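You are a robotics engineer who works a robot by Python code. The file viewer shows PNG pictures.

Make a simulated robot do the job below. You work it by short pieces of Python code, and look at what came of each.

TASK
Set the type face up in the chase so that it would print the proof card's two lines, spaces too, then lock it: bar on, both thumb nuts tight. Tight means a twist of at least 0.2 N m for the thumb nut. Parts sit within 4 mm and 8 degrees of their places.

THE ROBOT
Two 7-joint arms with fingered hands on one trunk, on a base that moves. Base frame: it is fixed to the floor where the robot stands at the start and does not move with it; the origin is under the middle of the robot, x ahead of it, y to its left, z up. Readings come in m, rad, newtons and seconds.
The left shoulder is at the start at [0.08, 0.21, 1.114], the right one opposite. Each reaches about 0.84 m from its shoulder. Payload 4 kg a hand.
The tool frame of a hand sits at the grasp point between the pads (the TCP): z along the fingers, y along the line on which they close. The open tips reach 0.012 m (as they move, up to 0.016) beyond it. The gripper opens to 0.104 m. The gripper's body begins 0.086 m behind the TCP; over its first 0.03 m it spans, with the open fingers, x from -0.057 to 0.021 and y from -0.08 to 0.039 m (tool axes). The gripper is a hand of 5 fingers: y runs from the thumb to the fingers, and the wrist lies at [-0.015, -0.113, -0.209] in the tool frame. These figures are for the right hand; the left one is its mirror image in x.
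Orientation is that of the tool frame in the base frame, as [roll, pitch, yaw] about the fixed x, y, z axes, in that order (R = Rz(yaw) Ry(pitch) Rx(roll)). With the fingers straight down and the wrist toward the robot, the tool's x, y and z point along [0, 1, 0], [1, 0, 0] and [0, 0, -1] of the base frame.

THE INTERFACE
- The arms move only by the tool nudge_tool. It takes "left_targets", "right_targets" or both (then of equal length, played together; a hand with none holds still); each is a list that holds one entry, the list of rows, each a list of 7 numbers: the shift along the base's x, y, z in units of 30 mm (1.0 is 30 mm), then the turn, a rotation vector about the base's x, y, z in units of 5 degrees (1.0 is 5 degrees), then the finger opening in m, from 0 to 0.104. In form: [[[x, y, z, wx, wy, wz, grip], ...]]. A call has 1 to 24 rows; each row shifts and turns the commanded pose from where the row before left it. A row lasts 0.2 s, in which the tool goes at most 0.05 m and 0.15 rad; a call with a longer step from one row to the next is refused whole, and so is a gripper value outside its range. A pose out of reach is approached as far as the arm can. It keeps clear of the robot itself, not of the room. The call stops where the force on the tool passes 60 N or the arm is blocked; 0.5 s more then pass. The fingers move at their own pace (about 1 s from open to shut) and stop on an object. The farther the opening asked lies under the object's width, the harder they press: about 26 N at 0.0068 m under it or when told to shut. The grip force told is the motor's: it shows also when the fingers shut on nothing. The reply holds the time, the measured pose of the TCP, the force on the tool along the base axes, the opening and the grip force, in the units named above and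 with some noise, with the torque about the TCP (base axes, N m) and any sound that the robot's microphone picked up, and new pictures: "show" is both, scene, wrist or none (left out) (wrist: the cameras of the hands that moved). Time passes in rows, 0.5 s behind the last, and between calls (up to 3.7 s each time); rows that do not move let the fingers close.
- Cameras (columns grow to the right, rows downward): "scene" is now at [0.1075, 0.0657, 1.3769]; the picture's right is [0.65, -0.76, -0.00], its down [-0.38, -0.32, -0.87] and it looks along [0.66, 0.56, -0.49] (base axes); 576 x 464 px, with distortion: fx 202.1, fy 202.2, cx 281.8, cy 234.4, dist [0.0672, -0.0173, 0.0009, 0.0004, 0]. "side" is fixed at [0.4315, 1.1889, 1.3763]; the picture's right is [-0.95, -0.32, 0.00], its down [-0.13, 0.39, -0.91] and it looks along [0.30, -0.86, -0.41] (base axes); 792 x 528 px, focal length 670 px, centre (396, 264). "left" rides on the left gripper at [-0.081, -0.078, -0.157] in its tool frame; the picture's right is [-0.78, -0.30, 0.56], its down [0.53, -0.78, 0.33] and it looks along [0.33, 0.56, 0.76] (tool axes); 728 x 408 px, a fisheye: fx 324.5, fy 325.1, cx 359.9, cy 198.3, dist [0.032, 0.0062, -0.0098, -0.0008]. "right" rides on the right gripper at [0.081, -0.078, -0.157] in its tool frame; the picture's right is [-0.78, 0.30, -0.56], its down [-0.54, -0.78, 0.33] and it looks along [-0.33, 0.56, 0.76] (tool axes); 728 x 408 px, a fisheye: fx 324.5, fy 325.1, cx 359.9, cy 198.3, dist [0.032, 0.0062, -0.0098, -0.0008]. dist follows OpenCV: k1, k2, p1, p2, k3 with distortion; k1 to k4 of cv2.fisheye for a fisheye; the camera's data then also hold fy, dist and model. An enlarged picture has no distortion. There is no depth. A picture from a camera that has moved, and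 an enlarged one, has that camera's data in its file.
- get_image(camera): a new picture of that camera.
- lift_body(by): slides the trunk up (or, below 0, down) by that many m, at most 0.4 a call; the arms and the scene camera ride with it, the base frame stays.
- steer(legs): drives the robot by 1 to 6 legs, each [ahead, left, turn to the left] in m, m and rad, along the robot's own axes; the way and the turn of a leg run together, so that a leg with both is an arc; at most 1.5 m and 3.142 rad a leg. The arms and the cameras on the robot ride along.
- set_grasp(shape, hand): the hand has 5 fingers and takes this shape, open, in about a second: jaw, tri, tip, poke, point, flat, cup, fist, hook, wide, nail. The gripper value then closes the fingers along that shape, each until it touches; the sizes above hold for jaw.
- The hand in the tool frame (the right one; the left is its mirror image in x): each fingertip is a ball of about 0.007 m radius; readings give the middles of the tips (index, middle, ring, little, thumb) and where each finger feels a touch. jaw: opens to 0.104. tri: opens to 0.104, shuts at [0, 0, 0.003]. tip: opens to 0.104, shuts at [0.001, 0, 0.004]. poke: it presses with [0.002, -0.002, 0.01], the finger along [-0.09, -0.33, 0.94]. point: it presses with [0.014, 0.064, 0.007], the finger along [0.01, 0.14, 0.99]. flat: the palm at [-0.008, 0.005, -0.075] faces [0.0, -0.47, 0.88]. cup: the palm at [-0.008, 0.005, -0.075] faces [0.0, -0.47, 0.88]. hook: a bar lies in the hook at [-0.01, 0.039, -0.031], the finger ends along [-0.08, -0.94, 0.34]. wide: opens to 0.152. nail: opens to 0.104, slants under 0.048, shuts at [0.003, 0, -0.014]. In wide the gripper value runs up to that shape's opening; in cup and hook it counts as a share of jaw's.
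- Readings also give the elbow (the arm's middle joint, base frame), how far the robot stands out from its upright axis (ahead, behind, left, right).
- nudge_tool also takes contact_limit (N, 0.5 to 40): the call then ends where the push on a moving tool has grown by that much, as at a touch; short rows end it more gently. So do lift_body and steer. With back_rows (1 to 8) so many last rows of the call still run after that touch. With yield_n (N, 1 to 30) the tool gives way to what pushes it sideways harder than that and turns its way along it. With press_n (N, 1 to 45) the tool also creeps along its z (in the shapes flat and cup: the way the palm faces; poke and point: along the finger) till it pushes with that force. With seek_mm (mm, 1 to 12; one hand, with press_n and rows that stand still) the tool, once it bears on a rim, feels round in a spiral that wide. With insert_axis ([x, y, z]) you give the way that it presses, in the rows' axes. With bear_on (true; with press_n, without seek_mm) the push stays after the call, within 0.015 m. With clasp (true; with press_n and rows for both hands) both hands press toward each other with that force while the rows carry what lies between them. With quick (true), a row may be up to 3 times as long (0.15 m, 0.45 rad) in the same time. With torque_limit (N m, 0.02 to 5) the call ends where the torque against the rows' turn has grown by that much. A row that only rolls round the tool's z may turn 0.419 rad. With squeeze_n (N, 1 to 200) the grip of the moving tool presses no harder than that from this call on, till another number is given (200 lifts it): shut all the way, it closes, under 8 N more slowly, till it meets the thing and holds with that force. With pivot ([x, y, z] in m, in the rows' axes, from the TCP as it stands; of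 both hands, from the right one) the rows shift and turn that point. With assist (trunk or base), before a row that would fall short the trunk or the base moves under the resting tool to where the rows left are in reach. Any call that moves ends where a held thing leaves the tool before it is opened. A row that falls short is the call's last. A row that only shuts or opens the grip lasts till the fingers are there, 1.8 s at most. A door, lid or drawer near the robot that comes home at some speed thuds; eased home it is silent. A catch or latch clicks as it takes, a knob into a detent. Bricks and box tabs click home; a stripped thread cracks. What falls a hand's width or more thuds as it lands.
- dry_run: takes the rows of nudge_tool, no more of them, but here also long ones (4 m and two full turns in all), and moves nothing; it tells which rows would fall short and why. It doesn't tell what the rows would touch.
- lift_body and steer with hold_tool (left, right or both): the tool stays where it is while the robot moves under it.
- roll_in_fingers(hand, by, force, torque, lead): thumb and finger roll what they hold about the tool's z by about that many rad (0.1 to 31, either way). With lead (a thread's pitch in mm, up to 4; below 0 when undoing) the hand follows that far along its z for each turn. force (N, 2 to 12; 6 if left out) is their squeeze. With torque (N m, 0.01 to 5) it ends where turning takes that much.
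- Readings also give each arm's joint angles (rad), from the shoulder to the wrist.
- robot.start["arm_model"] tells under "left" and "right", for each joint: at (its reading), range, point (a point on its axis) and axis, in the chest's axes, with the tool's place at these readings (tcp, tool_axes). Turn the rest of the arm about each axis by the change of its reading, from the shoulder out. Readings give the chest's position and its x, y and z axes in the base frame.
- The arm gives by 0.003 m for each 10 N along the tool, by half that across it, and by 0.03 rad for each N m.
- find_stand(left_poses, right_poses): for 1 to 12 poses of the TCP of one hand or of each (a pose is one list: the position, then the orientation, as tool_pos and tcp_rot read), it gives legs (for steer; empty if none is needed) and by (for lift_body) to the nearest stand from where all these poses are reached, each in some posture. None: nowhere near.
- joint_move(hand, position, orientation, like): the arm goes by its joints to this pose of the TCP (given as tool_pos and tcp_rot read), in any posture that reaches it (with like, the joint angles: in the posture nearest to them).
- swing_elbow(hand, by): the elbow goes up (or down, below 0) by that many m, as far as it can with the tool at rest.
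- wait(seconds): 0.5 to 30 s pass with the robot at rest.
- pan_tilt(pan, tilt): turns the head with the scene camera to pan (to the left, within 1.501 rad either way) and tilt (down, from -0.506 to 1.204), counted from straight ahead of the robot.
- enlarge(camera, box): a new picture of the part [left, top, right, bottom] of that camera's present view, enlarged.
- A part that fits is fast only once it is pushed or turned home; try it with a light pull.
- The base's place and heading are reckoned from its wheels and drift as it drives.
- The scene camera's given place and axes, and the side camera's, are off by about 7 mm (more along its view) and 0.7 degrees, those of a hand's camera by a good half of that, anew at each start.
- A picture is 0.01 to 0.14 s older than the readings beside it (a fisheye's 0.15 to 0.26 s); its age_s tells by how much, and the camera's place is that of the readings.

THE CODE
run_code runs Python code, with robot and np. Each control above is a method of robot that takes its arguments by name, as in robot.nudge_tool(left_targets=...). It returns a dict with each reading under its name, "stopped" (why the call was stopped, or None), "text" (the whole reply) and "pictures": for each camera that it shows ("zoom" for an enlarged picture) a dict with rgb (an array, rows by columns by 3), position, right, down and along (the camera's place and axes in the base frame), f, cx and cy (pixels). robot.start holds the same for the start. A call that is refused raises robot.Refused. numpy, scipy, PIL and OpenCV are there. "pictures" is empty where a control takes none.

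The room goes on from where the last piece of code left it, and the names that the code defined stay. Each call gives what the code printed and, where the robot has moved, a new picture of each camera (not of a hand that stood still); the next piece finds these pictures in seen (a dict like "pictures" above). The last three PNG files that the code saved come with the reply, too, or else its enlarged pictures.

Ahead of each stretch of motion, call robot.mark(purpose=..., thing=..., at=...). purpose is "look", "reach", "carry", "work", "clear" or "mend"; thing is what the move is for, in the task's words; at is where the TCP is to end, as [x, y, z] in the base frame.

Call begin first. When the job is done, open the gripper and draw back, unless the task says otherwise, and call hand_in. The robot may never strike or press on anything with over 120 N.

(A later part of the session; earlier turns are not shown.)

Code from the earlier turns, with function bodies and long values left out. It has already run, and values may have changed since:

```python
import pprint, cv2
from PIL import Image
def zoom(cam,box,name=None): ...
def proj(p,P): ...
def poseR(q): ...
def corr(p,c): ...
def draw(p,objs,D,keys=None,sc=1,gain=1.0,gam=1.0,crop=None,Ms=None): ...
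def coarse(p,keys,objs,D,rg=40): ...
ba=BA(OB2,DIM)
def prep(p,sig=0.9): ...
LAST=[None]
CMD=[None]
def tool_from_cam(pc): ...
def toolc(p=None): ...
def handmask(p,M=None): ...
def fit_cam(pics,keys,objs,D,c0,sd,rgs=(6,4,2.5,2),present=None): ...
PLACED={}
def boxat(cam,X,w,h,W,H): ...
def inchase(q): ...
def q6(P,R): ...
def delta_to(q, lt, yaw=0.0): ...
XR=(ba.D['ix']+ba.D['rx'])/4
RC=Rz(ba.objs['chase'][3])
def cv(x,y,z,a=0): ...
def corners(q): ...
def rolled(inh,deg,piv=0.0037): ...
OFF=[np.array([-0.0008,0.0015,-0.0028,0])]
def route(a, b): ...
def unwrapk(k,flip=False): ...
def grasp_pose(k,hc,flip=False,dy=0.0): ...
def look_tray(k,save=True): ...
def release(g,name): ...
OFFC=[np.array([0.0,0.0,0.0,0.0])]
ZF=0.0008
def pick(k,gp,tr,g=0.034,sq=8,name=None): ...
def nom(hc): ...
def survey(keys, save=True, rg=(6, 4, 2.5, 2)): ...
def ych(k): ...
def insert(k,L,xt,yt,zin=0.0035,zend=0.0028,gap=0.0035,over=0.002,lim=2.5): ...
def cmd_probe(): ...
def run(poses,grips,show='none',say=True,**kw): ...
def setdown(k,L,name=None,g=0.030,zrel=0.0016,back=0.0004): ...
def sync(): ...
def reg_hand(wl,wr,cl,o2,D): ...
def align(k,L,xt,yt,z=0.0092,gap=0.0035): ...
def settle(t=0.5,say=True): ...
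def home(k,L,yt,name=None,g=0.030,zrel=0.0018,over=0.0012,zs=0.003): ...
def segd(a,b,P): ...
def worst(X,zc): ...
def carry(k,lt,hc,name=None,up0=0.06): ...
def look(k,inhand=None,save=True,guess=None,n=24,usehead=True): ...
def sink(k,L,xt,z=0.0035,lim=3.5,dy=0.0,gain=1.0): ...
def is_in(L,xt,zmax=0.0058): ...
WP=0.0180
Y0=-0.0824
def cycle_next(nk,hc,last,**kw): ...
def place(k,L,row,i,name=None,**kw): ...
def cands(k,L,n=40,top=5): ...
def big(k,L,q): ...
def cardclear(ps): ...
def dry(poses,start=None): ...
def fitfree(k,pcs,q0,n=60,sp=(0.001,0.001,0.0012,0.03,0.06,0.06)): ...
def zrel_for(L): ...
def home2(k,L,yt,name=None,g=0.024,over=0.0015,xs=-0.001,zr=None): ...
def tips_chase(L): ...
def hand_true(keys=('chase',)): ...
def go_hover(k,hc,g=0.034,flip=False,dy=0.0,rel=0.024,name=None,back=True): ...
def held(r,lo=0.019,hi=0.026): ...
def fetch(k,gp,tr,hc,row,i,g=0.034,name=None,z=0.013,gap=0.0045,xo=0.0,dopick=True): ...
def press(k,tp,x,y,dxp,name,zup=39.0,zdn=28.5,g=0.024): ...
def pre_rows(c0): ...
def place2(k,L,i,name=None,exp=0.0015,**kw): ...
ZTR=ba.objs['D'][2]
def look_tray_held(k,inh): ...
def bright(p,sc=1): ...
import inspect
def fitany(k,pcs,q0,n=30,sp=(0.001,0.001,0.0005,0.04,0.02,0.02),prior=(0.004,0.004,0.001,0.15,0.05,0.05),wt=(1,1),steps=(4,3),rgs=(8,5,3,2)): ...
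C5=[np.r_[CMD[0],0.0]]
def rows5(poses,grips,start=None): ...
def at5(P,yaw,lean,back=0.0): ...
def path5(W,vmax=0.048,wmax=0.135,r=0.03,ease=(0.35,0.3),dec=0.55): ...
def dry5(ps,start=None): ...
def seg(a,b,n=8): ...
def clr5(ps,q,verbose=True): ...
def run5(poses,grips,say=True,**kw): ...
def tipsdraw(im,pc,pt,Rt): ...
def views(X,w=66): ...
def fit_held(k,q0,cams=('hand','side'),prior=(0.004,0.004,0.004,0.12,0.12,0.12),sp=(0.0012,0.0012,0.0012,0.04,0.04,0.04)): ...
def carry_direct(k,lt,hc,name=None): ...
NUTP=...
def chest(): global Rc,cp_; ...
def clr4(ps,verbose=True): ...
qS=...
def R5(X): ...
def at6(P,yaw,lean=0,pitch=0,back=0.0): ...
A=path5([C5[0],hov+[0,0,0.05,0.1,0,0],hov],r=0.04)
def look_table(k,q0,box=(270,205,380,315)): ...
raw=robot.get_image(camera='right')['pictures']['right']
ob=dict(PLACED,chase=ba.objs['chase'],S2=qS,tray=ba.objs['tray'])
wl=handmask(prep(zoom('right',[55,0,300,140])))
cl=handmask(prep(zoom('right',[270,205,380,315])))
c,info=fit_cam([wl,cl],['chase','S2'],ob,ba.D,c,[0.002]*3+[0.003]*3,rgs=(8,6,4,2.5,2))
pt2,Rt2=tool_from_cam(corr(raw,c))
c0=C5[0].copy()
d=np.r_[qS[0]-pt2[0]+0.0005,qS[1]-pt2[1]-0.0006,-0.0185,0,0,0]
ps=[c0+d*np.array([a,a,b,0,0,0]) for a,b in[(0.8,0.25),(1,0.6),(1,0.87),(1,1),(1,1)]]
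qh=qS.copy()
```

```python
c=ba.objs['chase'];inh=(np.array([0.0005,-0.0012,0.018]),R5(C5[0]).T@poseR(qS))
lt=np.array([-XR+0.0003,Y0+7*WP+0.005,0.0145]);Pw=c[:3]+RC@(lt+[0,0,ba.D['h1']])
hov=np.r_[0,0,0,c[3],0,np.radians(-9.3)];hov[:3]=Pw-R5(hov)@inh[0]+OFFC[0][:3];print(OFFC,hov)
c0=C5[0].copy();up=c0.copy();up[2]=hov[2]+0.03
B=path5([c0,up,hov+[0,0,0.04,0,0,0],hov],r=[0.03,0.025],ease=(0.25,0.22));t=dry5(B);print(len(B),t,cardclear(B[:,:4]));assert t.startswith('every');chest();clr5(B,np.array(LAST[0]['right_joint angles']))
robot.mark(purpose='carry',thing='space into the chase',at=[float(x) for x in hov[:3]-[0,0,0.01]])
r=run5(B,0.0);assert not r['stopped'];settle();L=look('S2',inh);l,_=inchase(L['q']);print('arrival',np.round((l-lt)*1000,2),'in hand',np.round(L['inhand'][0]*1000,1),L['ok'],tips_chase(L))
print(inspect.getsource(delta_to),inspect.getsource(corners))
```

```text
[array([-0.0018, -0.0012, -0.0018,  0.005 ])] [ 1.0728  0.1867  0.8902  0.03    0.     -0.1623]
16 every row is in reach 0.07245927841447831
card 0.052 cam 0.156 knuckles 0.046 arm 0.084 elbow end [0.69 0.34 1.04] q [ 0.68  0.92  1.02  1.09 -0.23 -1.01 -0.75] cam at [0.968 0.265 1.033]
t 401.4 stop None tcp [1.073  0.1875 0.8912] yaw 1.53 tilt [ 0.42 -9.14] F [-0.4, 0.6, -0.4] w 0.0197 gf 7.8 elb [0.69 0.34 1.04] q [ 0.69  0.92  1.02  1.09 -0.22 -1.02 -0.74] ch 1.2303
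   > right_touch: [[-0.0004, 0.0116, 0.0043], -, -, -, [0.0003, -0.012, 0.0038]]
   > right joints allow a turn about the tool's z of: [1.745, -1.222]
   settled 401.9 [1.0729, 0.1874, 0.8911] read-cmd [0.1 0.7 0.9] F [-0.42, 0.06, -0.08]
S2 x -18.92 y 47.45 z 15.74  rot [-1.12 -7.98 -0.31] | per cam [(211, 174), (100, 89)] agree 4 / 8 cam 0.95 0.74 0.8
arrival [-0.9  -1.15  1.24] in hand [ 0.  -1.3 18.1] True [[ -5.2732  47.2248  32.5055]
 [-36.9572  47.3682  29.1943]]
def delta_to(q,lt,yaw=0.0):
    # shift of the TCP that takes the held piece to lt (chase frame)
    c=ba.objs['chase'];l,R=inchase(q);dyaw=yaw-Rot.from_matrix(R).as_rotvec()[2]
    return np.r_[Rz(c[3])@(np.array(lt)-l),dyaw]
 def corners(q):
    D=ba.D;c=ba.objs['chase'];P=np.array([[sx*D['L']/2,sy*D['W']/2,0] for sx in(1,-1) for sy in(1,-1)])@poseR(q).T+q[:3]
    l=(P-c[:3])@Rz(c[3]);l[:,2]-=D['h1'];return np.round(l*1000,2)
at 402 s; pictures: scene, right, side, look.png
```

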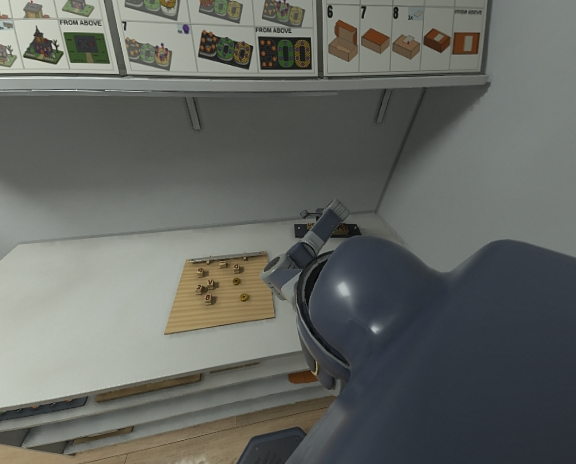

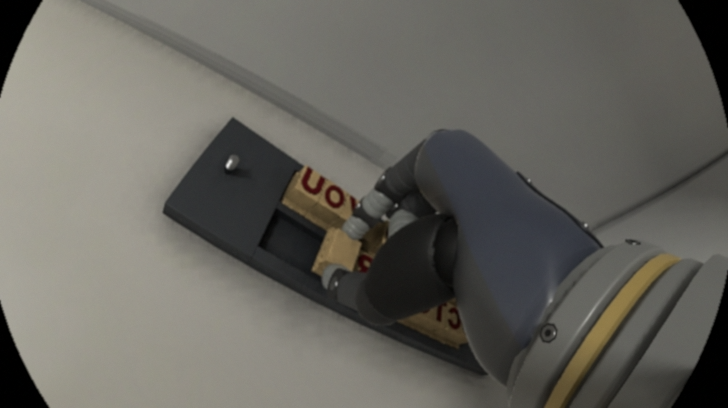

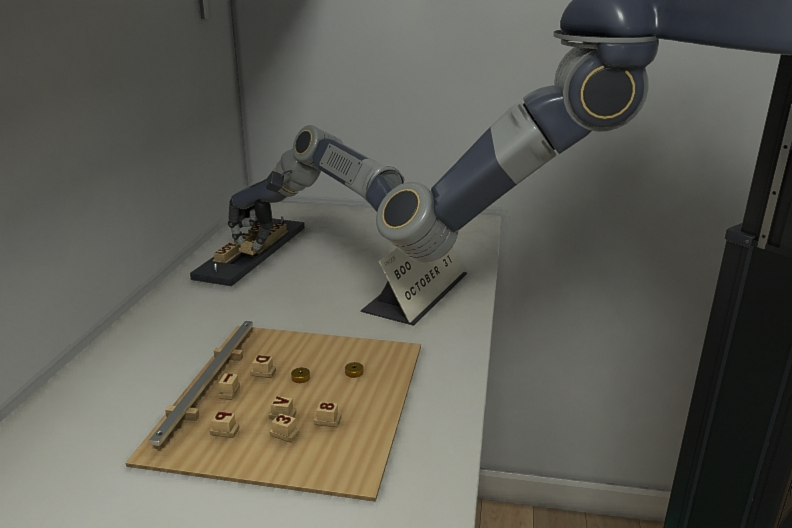

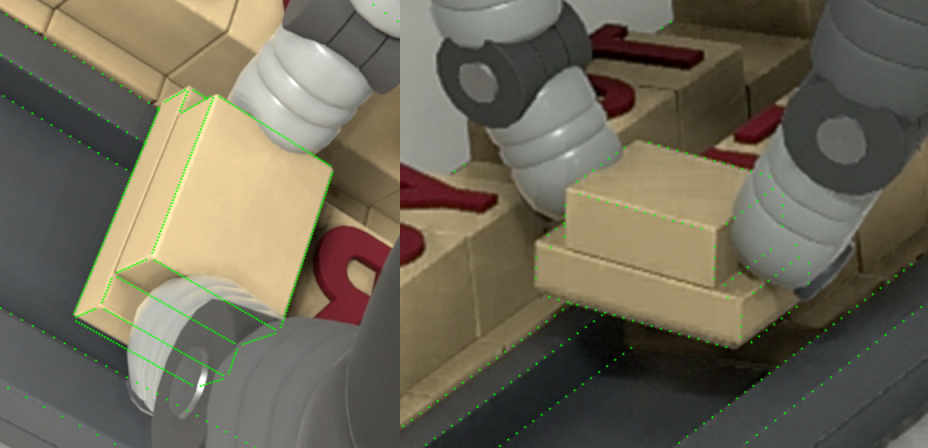

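```python
CMD[0]=C5[0][:4].copy()
def sync():
    f=cmd_probe();tw=np.array(LAST[0]['right_fingertips']);X=C5[0].copy();X[:4]=CMD[0];p=(f-tw@R5(X).T).mean(0);d=p-CMD[0][:3];CMD[0][:3]=p;return d
L=sink('S2',L,-0.0177,z=0.0104,dy=-0.0005);print(corners(L['q']),tips_chase(L))
```

```text
settled 403.4 [1.0733, 0.1868, 0.8849] read-cmd [-0.8  0.5  0. ] F [0.06, -0.16, -0.54]
S2 x -18.21 y 46.70 z 9.53  rot [-1.71 -7.52  1.08] | per cam [(200, 177), (98, 85)] agree 5 / 8 cam 0.97 0.74 0.8
   asked [ 1.22 -0.5  -5.34] got [ 0.71 -0.75 -6.21]
[[ -3.4   55.93  11.22]
 [ -3.1   38.1   11.77]
 [-33.31  55.3    7.28]
 [-33.01  37.48   7.83]] [[ -4.4339  46.9876  26.2949]
 [-36.1178  47.1486  22.9834]]
at 403 s; pictures: scene, right, side, look.png
```

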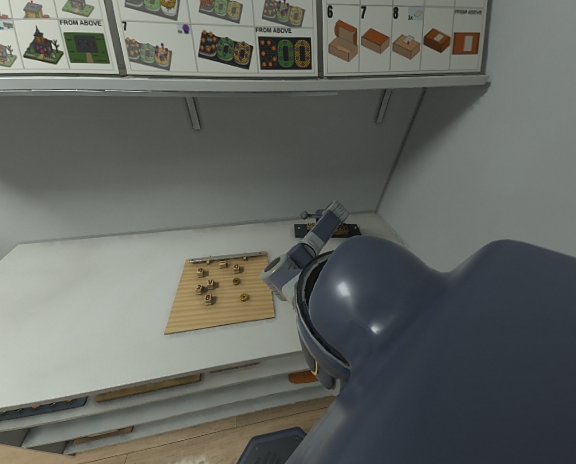

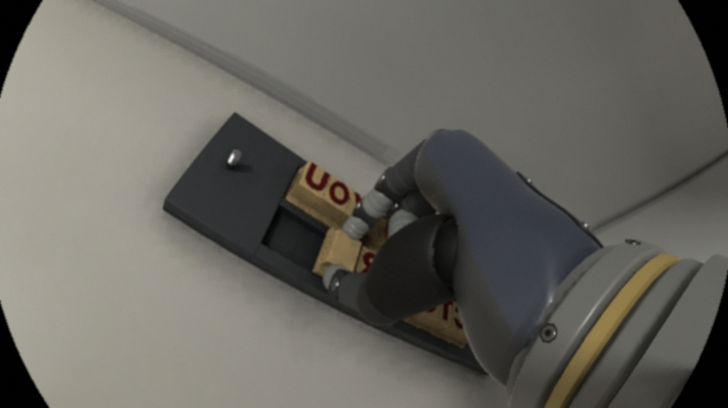

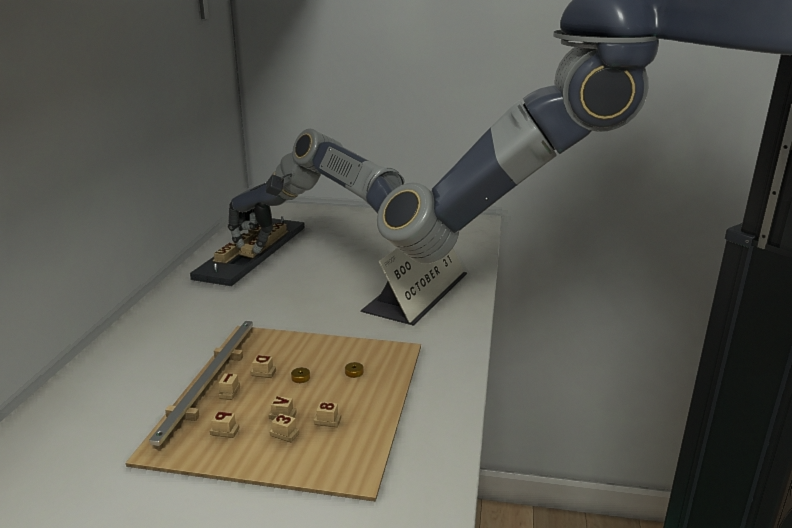

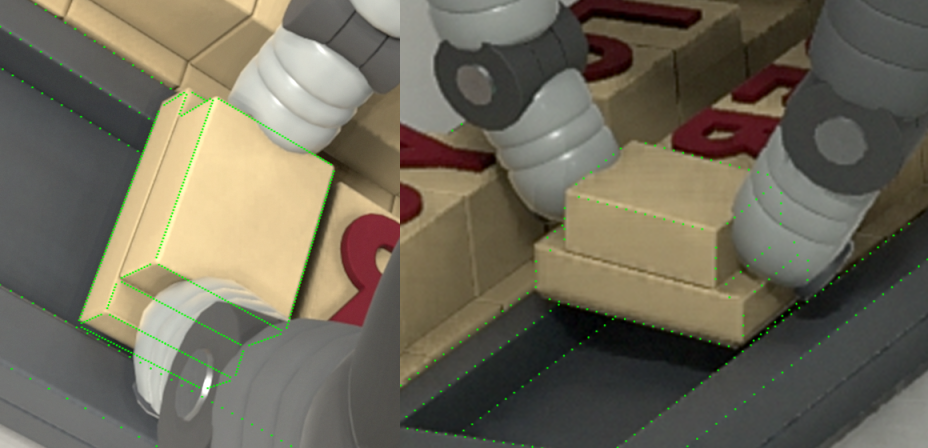

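```python
L=sink('S2',L,-0.0181,z=0.0044,dy=-0.001);print(corners(L['q']),tips_chase(L),LAST[0].get('right_touch'))
```

```text
settled 405.0 [1.0731, 0.1856, 0.8806] read-cmd [-1.1  0.3  0.9] F [-0.03, 0.12, 0.92]
S2 x -17.70 y 45.50 z 5.07  rot [-1.56 -8.24  1.28] | per cam [(195, 155), (95, 77)] agree 18 / 24 cam 0.97 0.81 0.8
   asked [ 0.11 -1.   -5.13] got [ 0.51 -1.2  -4.46]
[[ -2.95  54.78   6.97]
 [ -2.59  36.95   7.48]
 [-32.8   54.05   2.65]
 [-32.44  36.22   3.17]] [[ -4.2727  45.7724  21.8913]
 [-35.9571  45.9395  18.5852]] [[0.0003, 0.0116, 0.0042], None, None, None, [0.0005, -0.0137, 0.0038]]
at 405 s; pictures: scene, right, side, look.png
```

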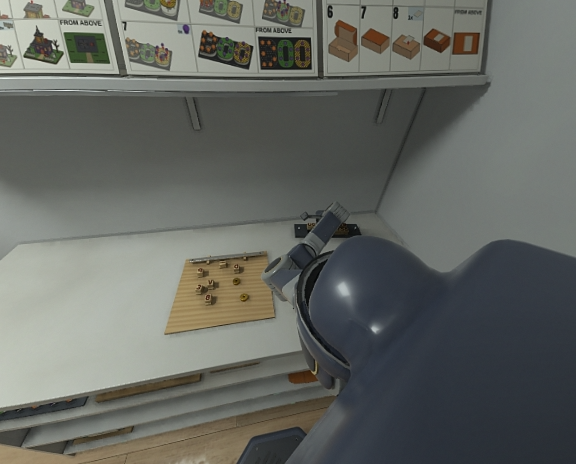

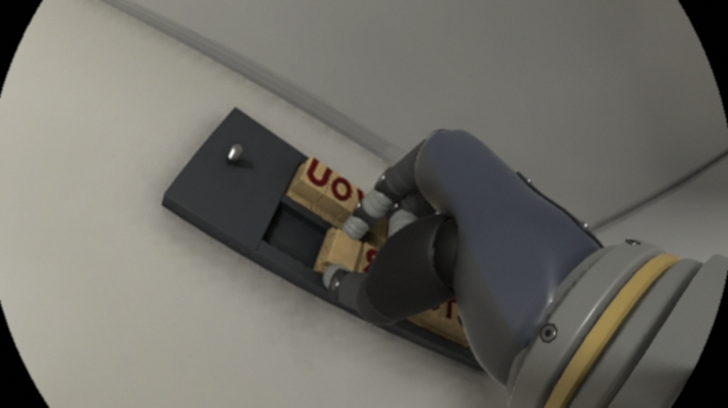

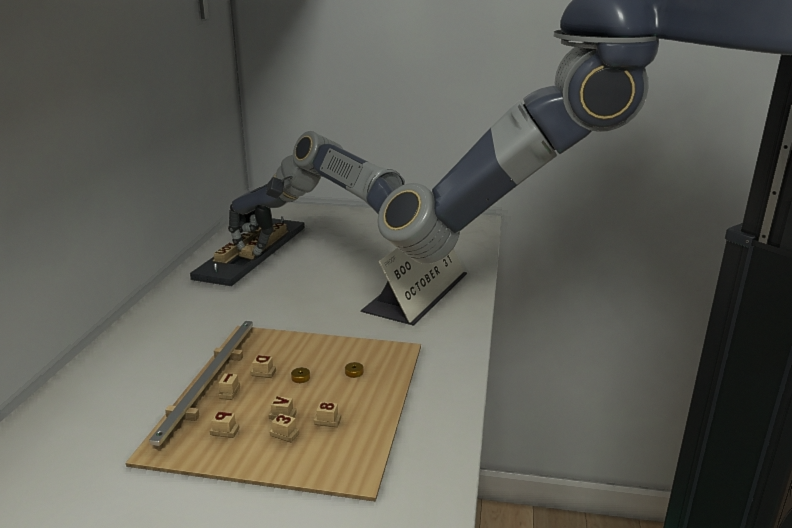

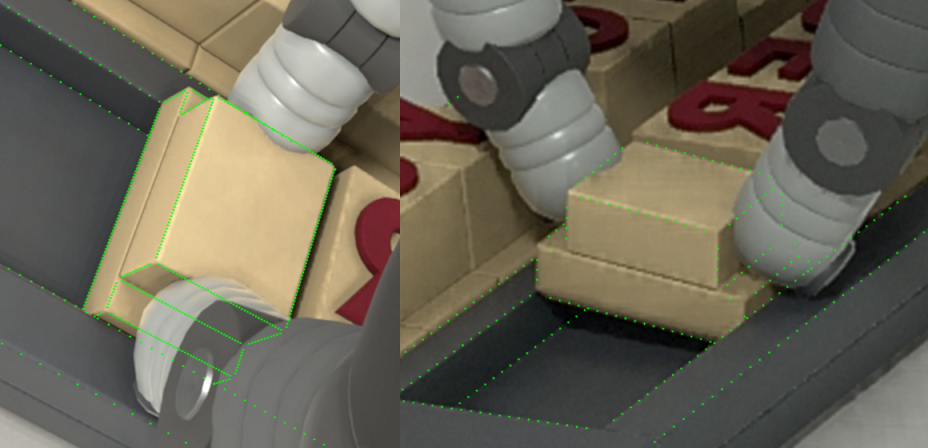

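```python
C5[0][:4]=CMD[0];c0=C5[0].copy()
d=np.r_[cv(0.1,-2.4,-0.5,-0.8),0,np.radians(2.0)]
robot.mark(purpose='carry',thing='space into the chase',at=[float(x) for x in (c0+d)[:3]])
ps=[c0+d*0.5,c0+d,c0+d,c0+d+np.r_[cv(-0.5,0.2,0.1),0,0]]
r=run5(ps,[0,0,0,0.023]);settle();c_=ba.objs['chase'];PLACED['S2']=np.r_[c_[:3]+RC@[-XR,Y0+7*WP,ba.D['h1']+ZF],c_[3],0,0]
L=look('S2',guess=PLACED['S2']);print(corners(L['q']),tips_chase(L),LAST[0].get('right_touch'))
```

```text
t 406.3 stop None tcp [1.0738 0.1842 0.8802] yaw 0.90 tilt [ 0.35 -7.31] F [0.4, -0.1, 1.0] w 0.0218 gf 0.1 elb [0.69 0.34 1.04] q [ 0.71  0.92  1.01  1.04 -0.26 -1.01 -0.72] ch 1.2303
   > right_touch: [-, -, -, -, [0.0034, -0.0179, 0.0098]]
   > right joints allow a turn about the tool's z of: [1.745, -1.047]
   settled 406.8 [1.0738, 0.1841, 0.88] read-cmd [-0.1  1.1  0.7] F [0.38, 0.41, 1.02]
S2 x -17.62 y 43.13 z 2.53  rot [-1.83 -4.76 -0.19] | per cam [(176, 146), (77, 72)] agree 13 / 24 cam 0.96 0.83 0.76
[[ -2.54  52.01   3.5 ]
 [ -2.62  34.18   4.07]
 [-32.61  52.07   1.  ]
 [-32.69  34.24   1.56]] [[ -1.1709  42.8196  20.9007]
 [-36.8131  43.2117  18.8592]] [None, None, None, None, [0.0042, -0.02, 0.0111]]
at 407 s; pictures: scene, right, side, look.png
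```

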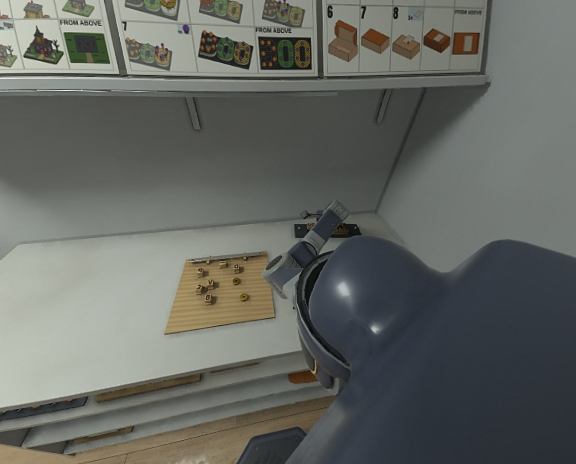

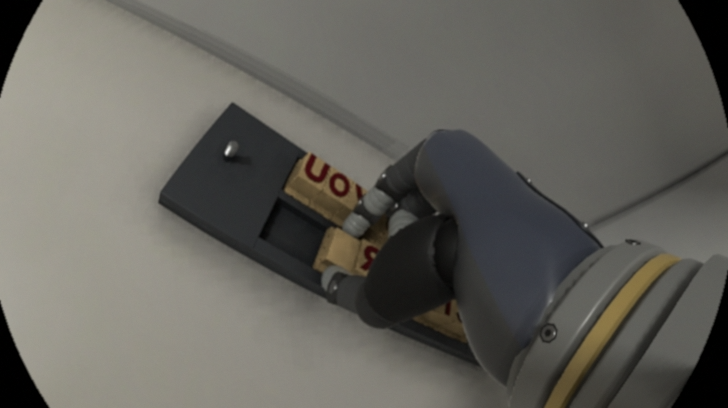

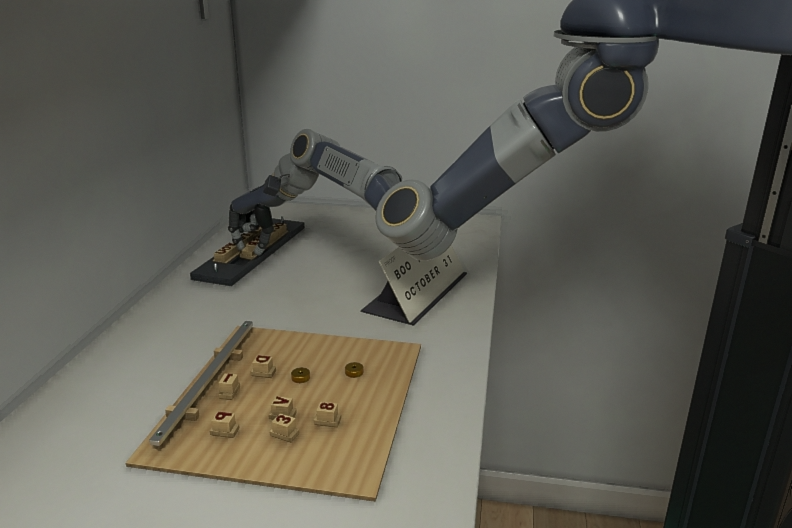

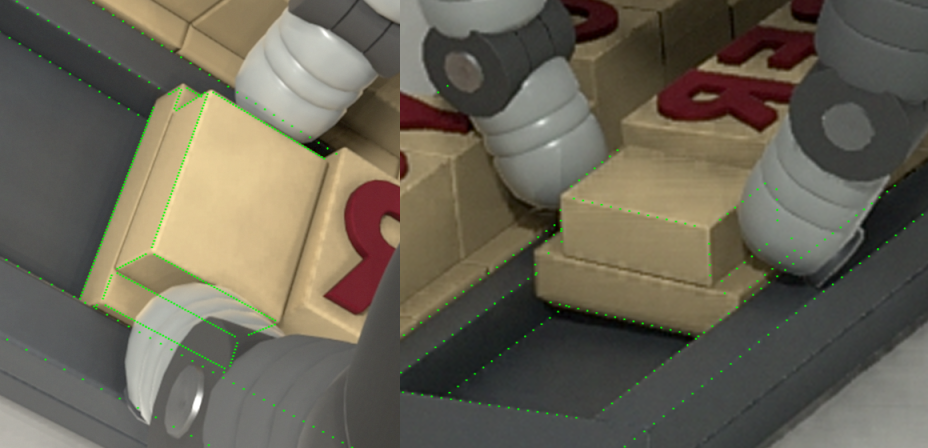

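```python
c0=C5[0].copy();robot.mark(purpose='clear',thing='space',at=[float(x) for x in c0[:3]+[0,0,0.006]])
r=run5([c0+np.r_[cv(-0.5,0,2.5),0,0],c0+np.r_[cv(-1.0,0,6),0,0]],0.023);settle()
L=look('S2',guess=L['q']);print(corners(L['q']),tips_chase(L),LAST[0].get('right_touch'))
```

```text
t 408.0 stop None tcp [1.0716 0.1832 0.8852] yaw 0.86 tilt [ 0.22 -7.31] F [-0.1, -0.9, 0.6] w 0.0218 gf 0.0 elb [0.69 0.34 1.04] q [ 0.71  0.92  1.    1.06 -0.26 -1.02 -0.71] ch 1.2303
   > right joints allow a turn about the tool's z of: [1.745, -1.047]
   settled 408.5 [1.0718, 0.1832, 0.8852] read-cmd [-1.1  0.2 -0.1] F [0.09, -0.22, -0.08]
S2 x -18.20 y 43.73 z 0.70  rot [ 0.44 -0.51 -0.21] | per cam [(185, 150), (107, 97)] agree 5 / 24 cam 0.95 0.75 0.79
[[ -3.08  52.59   0.91]
 [ -3.15  34.75   0.77]
 [-33.25  52.7    0.64]
 [-33.31  34.87   0.5 ]] [[ -2.3811  44.5886  26.7796]
 [-39.7374  43.9009  23.0827]] None
at 409 s; pictures: scene, right, side, look.png
```

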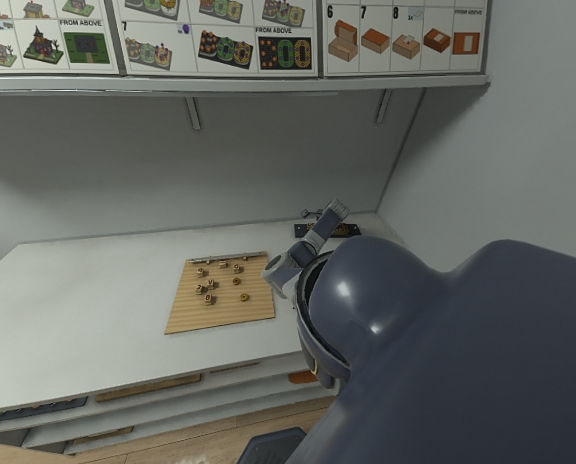

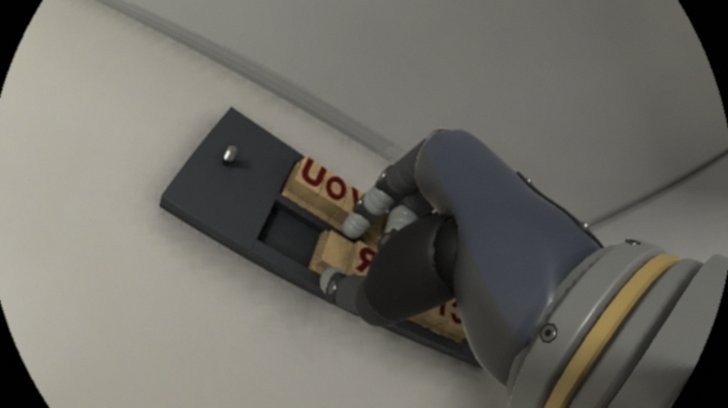

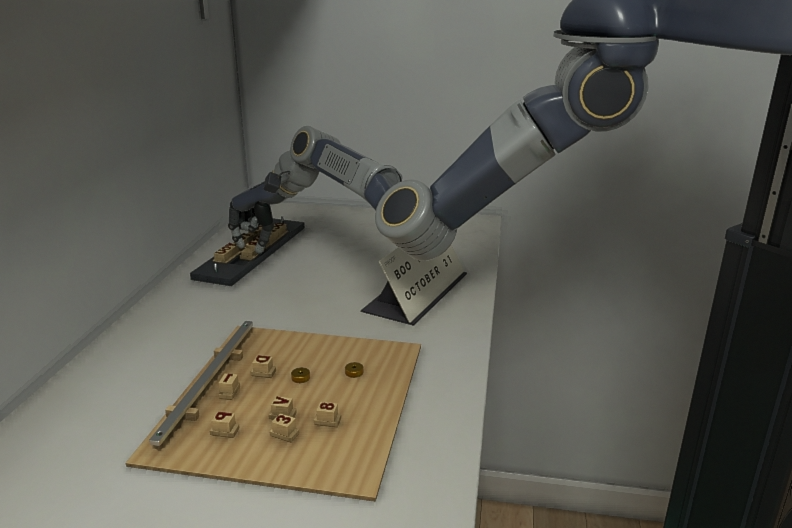

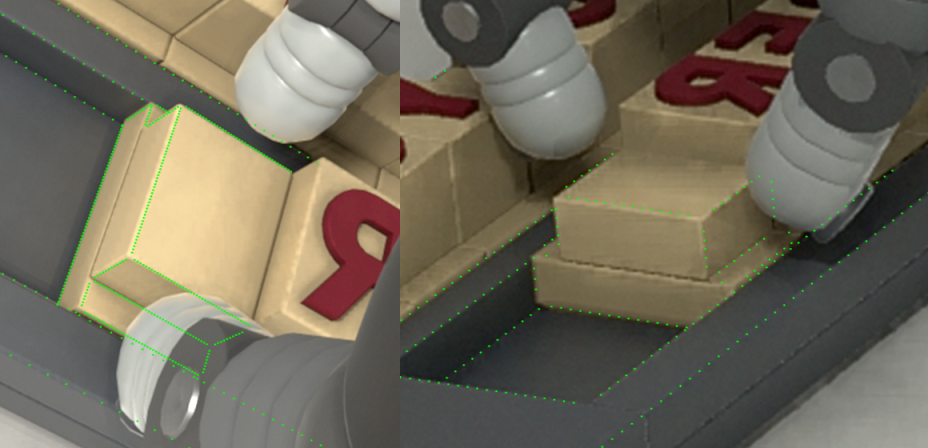

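```python
PLACED['S2']=L['q'].copy()
def hover6(k,hc,g=0.034,rel=0.023,name=None,pre=(),go=True):
    gp=grasp_pose(k,hc);hov=gp+OFF[0];hov[2]=ba.objs[k][2]+0.041+OFF[0][2];z2=lambda v:np.r_[v,0,0]
    c0=C5[0].copy();c1=pre[-1] if len(pre) else c0;up=c1+[0,0,0.06,0,0,0];big=abs(hov[3]-c0[3])>2.0
    W=[c1,up,z2(route(up[:4],hov)),z2(hov+[0,0,0.05,0]),z2(hov)]
    ps=np.array(list(pre)+list(path5(W,r=[0.03,0.1,0.035],wmax=0.2 if big else 0.135,ease=(0.3,0.3))));t=dry5(ps);print(len(ps),t,cardclear(ps[:,:4]));chest();clr5(ps,np.array(LAST[0]['right_joint angles']))
    if not go: return
    assert t.startswith('every') and cardclear(ps[:,:4])>0.018 and len(ps)<=24
    robot.mark(purpose='reach',thing=name,at=[float(x) for x in gp[:3]])
    r=run5(ps,[rel]*(len(pre)+2)+[g]*(len(ps)-len(pre)-2),**({'quick':True} if big else {}));assert not r['stopped'];settle();return gp
hover6('3',0.0208,go=False)
```

```text
20 every row is in reach 0.16007698636075166
card 0.058 cam 0.170 knuckles 0.062 arm 0.103 elbow end [0.62 0.52 1.23] q [-0.03  1.54  2.24  0.62 -1.8  -1.73 -2.63] cam at [0.831 0.538 1.054]
at 409 s; pictures: scene, side
```

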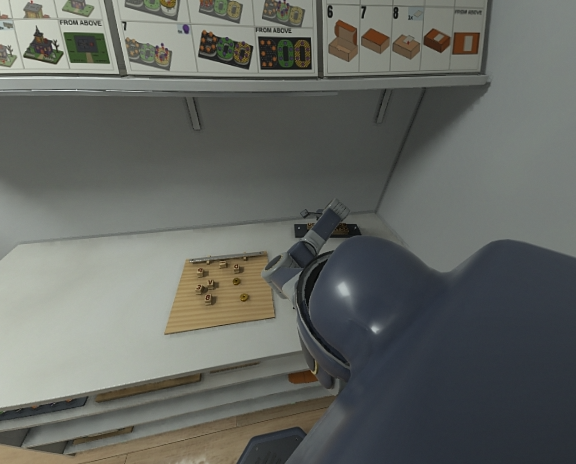

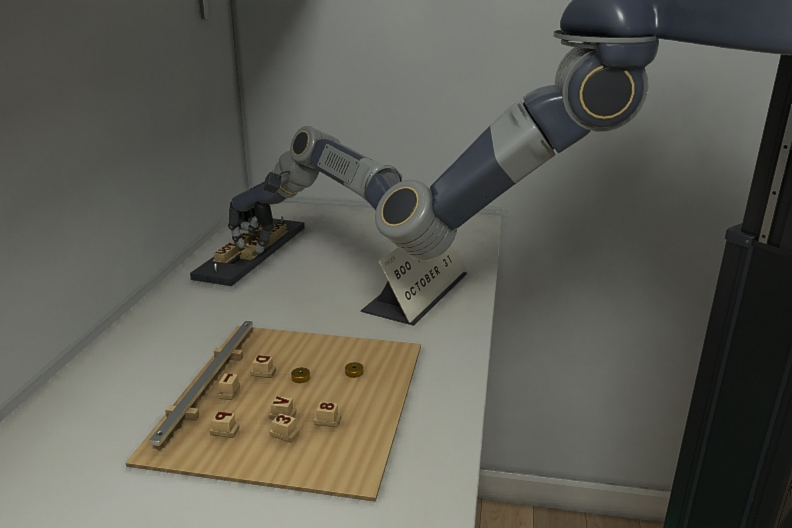

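```python
gp=hover6('3',0.0208,name='type 3');tr,info,dq=look_tray('3');print('   to go',np.round((gp-tr)[:3]*1000,1));survey(['S2'])
```

```text
20 every row is in reach 0.16007698636075166
card 0.058 cam 0.170 knuckles 0.062 arm 0.103 elbow end [0.62 0.52 1.23] q [-0.03  1.54  2.24  0.62 -1.8  -1.73 -2.63] cam at [0.831 0.538 1.054]
t 413.7 stop None tcp [0.7592 0.6254 0.8977] yaw 175.58 tilt [-0.21  0.22] F [0.8, 0.0, 0.5] w 0.0326 gf 0.1 elb [0.6  0.53 1.17] q [-0.09  1.35  1.61  0.63 -1.16 -1.94 -2.62] ch 1.2306
   > right joints allow a turn about the tool's z of: [2.618, -0.524]
   settled 414.2 [0.7591, 0.6254, 0.8976] read-cmd [-0.3  0.8  1. ] F [-0.24, 0.23, -0.04]
tray look {'n': 955, 'inl': 0.73, 'med': 0.54} piece moved [-0.02 -0.01] 0.5 174 228 true-cmd [-0.42 -0.15  2.2 ] 0.47
   to go [  1.9   0.7 -16.7]
  placed S2 x -18.31 y 43.79 z 0.66  rot [-0.99 -1.14 -0.63] [(116, 100), (56, 48)]
at 414 s; pictures: scene, right, side, tray.png, survey.png
```

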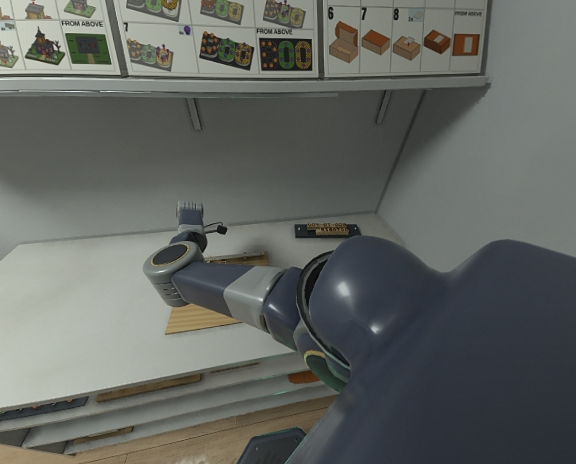

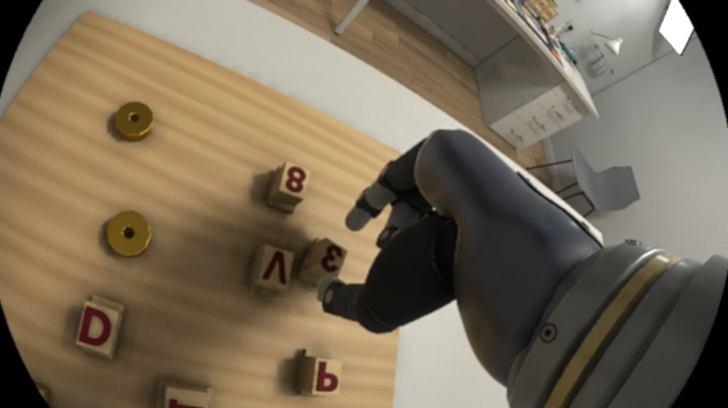

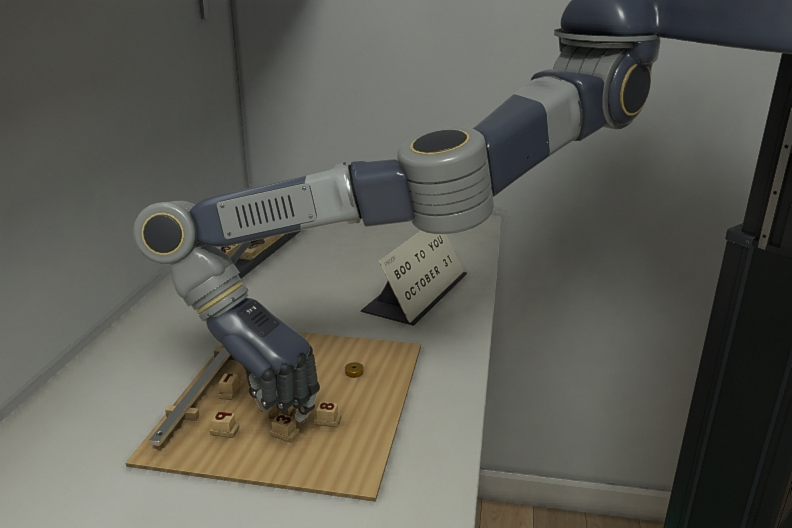

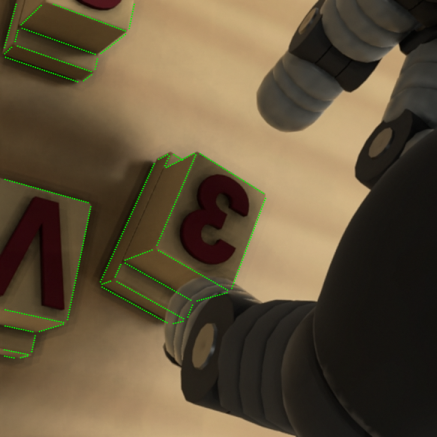

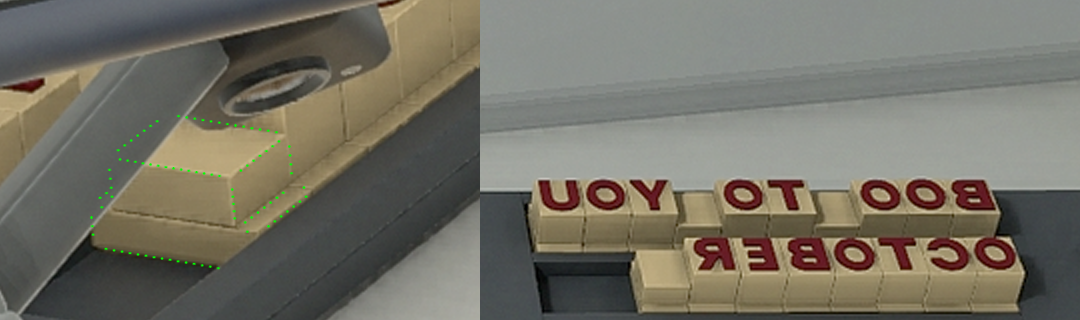

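```python
NUTP.append(dict(raw=robot.get_image(camera='right')['pictures']['right'],a=zoom('right',[90,195,170,275]),b=zoom('right',[95,80,175,160]),w=zoom('right',[40,60,380,400]),tr=tr.copy()))
CMD[0]=C5[0][:4].copy()
r=pick('3',gp,tr,name='type 3');settle();print(held(LAST[0]));C5[0]=np.r_[CMD[0],0,0]
q,pt,Rt=look_tray_held('3',nom(0.0212));print('in hand',np.round((q[:3]-pt)@Rt*1000,1),'tcp over tray',(pt[2]-ZTR)*1000)
```

```text
t 416.3 stop None tcp [0.7612 0.6251 0.8793] yaw 175.06 tilt [-0.27  0.23] F [0.8, -0.1, -0.7] w 0.0201 gf 8.4 elb [0.6  0.52 1.16] q [-0.07  1.32  1.61  0.58 -1.15 -1.9  -2.61] ch 1.2306
   > right_touch: [[-0.0001, 0.0103, 0.0036], -, -, -, [0.0007, -0.0119, 0.0031]]
   > right joints allow a turn about the tool's z of: [2.793, -0.698]
   settled 416.8 [0.7611, 0.6251, 0.8792] read-cmd [-0.2 -0.1 -0.7] F [0.25, -0.11, -0.01]
True
{'n': 554, 'inl': 0.76, 'med': 0.52} [(242, 174)] piece [0.7621 0.6233 0.8586 3.071  0.0479 0.0222] height over tray 1.19
in hand [-0.1 -1.1 24.4] tcp over tray 25.61509627473879
at 417 s; pictures: scene, right, side, tray.png
```

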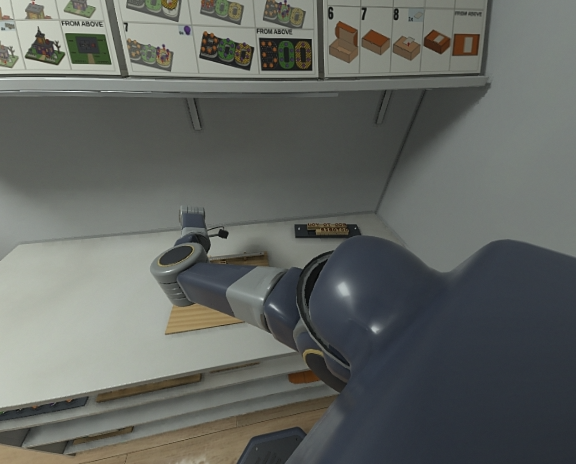

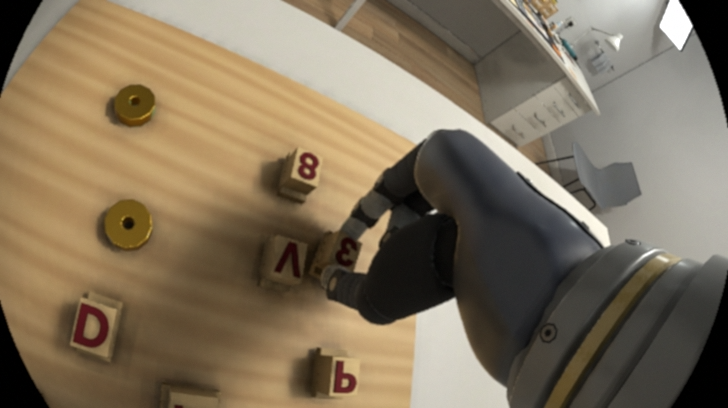

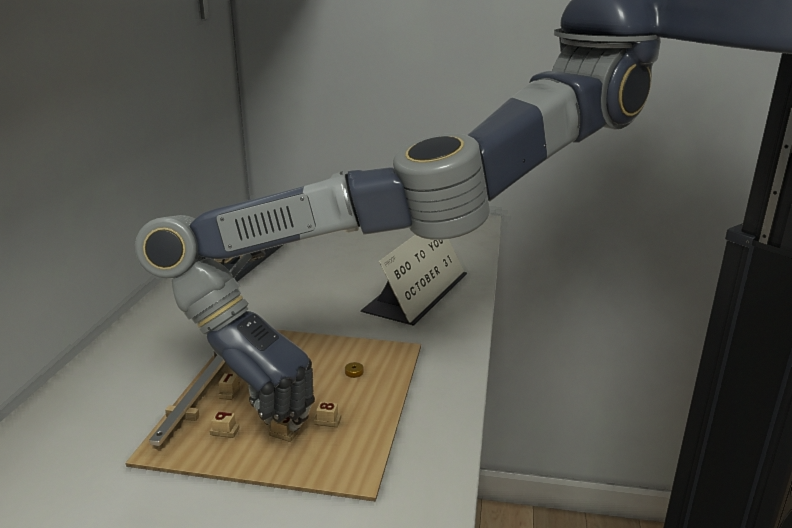

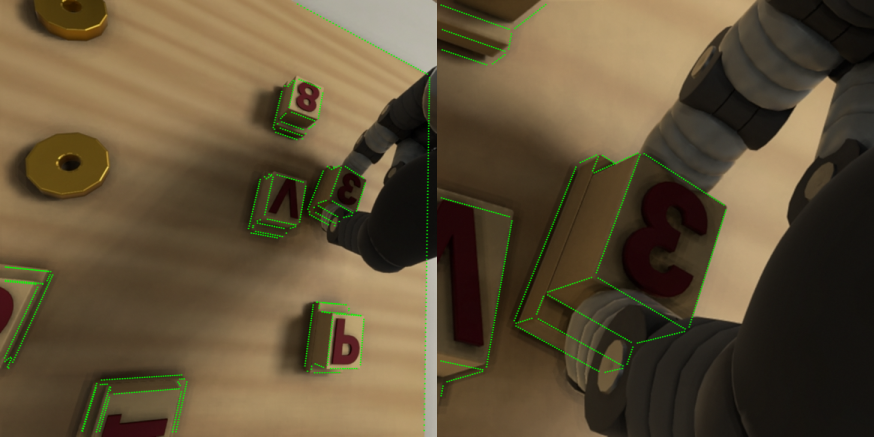

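```python
L=fetch('3',gp,tr,0.0206,-1,8,gap=0.005,z=0.0135,name='type 3',dopick=False);print(tips_chase(L),LAST[0].get('right_touch'))
```

```text
t 422.1 stop None tcp [1.0739 0.2039 0.8955] yaw 2.13 tilt [-0.22 -0.21] F [0.3, -0.2, 0.2] w 0.017 gf 7.9 elb [0.74 0.38 1.19] q [ 0.64  1.41  1.8   0.97 -1.01 -0.85 -0.98] ch 1.2314
   > right_touch: [[0.0008, 0.0099, 0.004], -, -, -, [0.0008, -0.0124, 0.0023]]
   > right joints allow a turn about the tool's z of: [1.571, -0.873]
   settled 422.6 [1.074, 0.2042, 0.8956] read-cmd [ 0.3 -1.1  0.2] F [-0.03, -0.2, -0.24]
3 x -19.83 y 64.50 z 14.18  rot [-0.88 -0.53  0.37] | per cam [(225, 201), (139, 120)] agree 6 / 24 cam 0.95 0.85 0.79
   arrival error [-1.52 -2.1   0.68] in hand [-0.1 -1.6 23. ] ok True
[[ -2.7458  66.1047  33.8592]
 [-35.5381  64.6469  34.7651]] [[0.0012, 0.0096, 0.0035], None, None, None, [0.0007, -0.0122, 0.0036]]
at 423 s; pictures: scene, right, side, look.png
```

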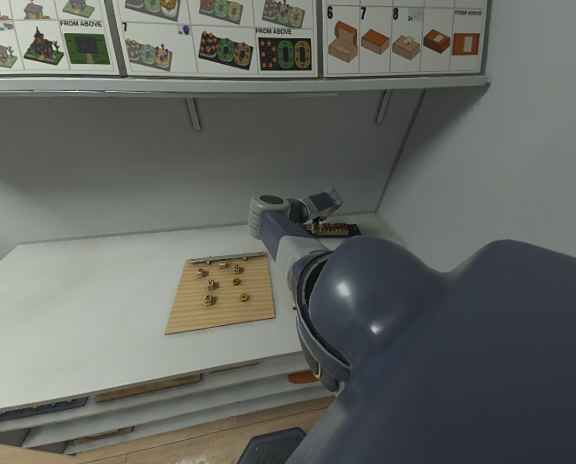

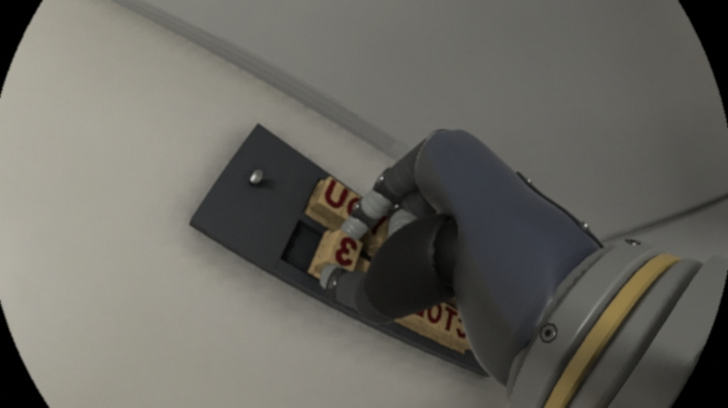

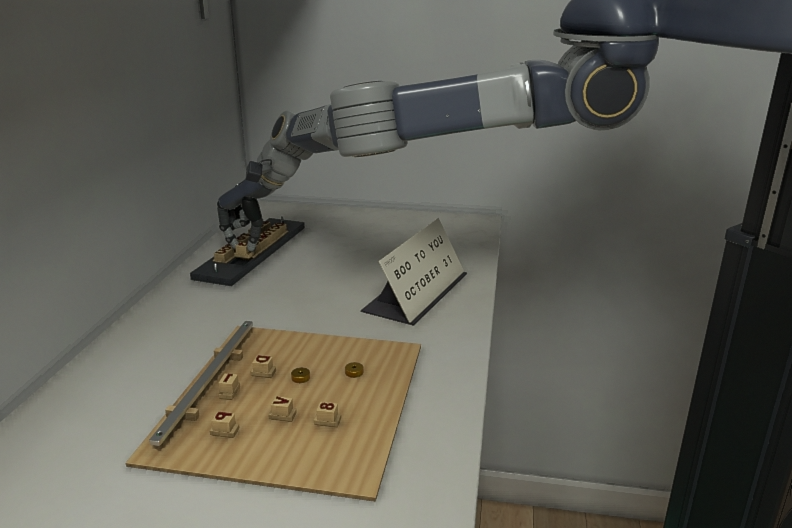

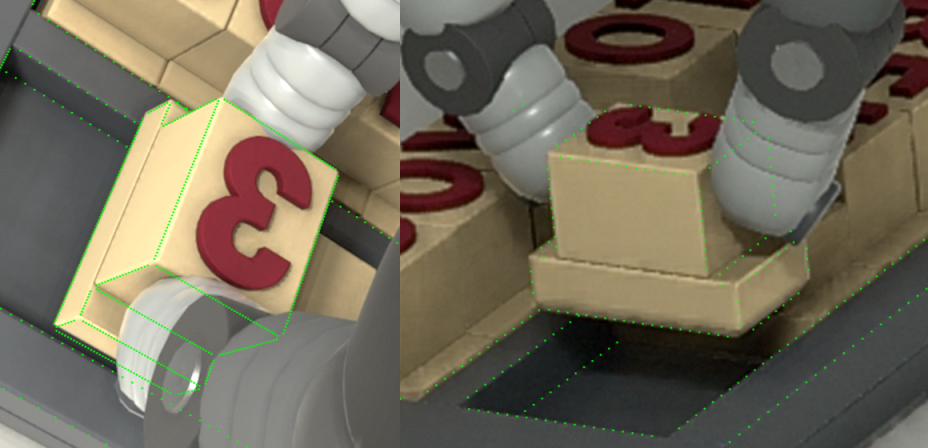

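```python
def step6(k,L,lt,dpitch=0.0,lim=3.5,dyaw=True,ex=0.0,n=None):
    C5[0]=np.r_[CMD[0],C5[0][4:]];c0=C5[0].copy();l,R=inchase(L['q']);d4=delta_to(L['q'],lt)
    if abs(d4[3])<np.radians(1.0) or not dyaw: d4[3]=0
    arm=L['pt']-L['q'][:3];dp=np.radians(dpitch);sh=np.cross(RC@[0,dp,0],arm)
    d=np.r_[d4[:3]+sh+RC@[ex,0,0],d4[3],0,dp];n=n or max(3,int(np.ceil(-d[2]/0.0025)))
    ps=[c0+d*np.array([a,a,t**1.2,a,a,a]) for t in np.linspace(0,1,n+1)[1:] for a in[min(1,2.5*t)]]
    r=run5(ps,0.0,contact_limit=lim,say=False)
    if r['stopped']: print('   stopped',r['stopped'],sync());C5[0][:3]=CMD[0][:3]
    settle();L2=look(k,L['inhand']);l2,_=inchase(L2['q']);print('   asked',np.round((np.array(lt)-l)*1000,2),'got',np.round((l2-l)*1000,2),'tips',np.round(tips_chase(L2),1).tolist(),LAST[0].get('right_touch'));return L2
C5[0]=np.r_[CMD[0],0,0]
L=step6('3',L,[-0.0181,0.0648,0.0102],dpitch=-3.0,ex=0.0002);print(corners(L['q']))
```

```text
settled 424.2 [1.0738, 0.2034, 0.8904] read-cmd [-0.6 -2.2 -1.1] F [0.0, 0.27, -0.31]
3 x -19.11 y 65.27 z 8.99  rot [-0.34 -3.11  0.35] | per cam [(227, 201), (134, 114)] agree 4 / 8 cam 0.95 0.84 0.77
   asked [ 1.73  0.3  -3.98] got [ 0.73  0.77 -5.19] tips [[-3.0, 66.7, 29.6], [-35.8, 65.3, 29.0]] [[0.0006, 0.0098, 0.004], None, None, None, [0.0011, -0.0113, 0.0028]]
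[[ -4.1   74.28   9.76]
 [ -3.99  56.44   9.86]
 [-34.22  74.09   8.12]
 [-34.12  56.25   8.23]]
at 424 s; pictures: scene, right, side, look.png
```

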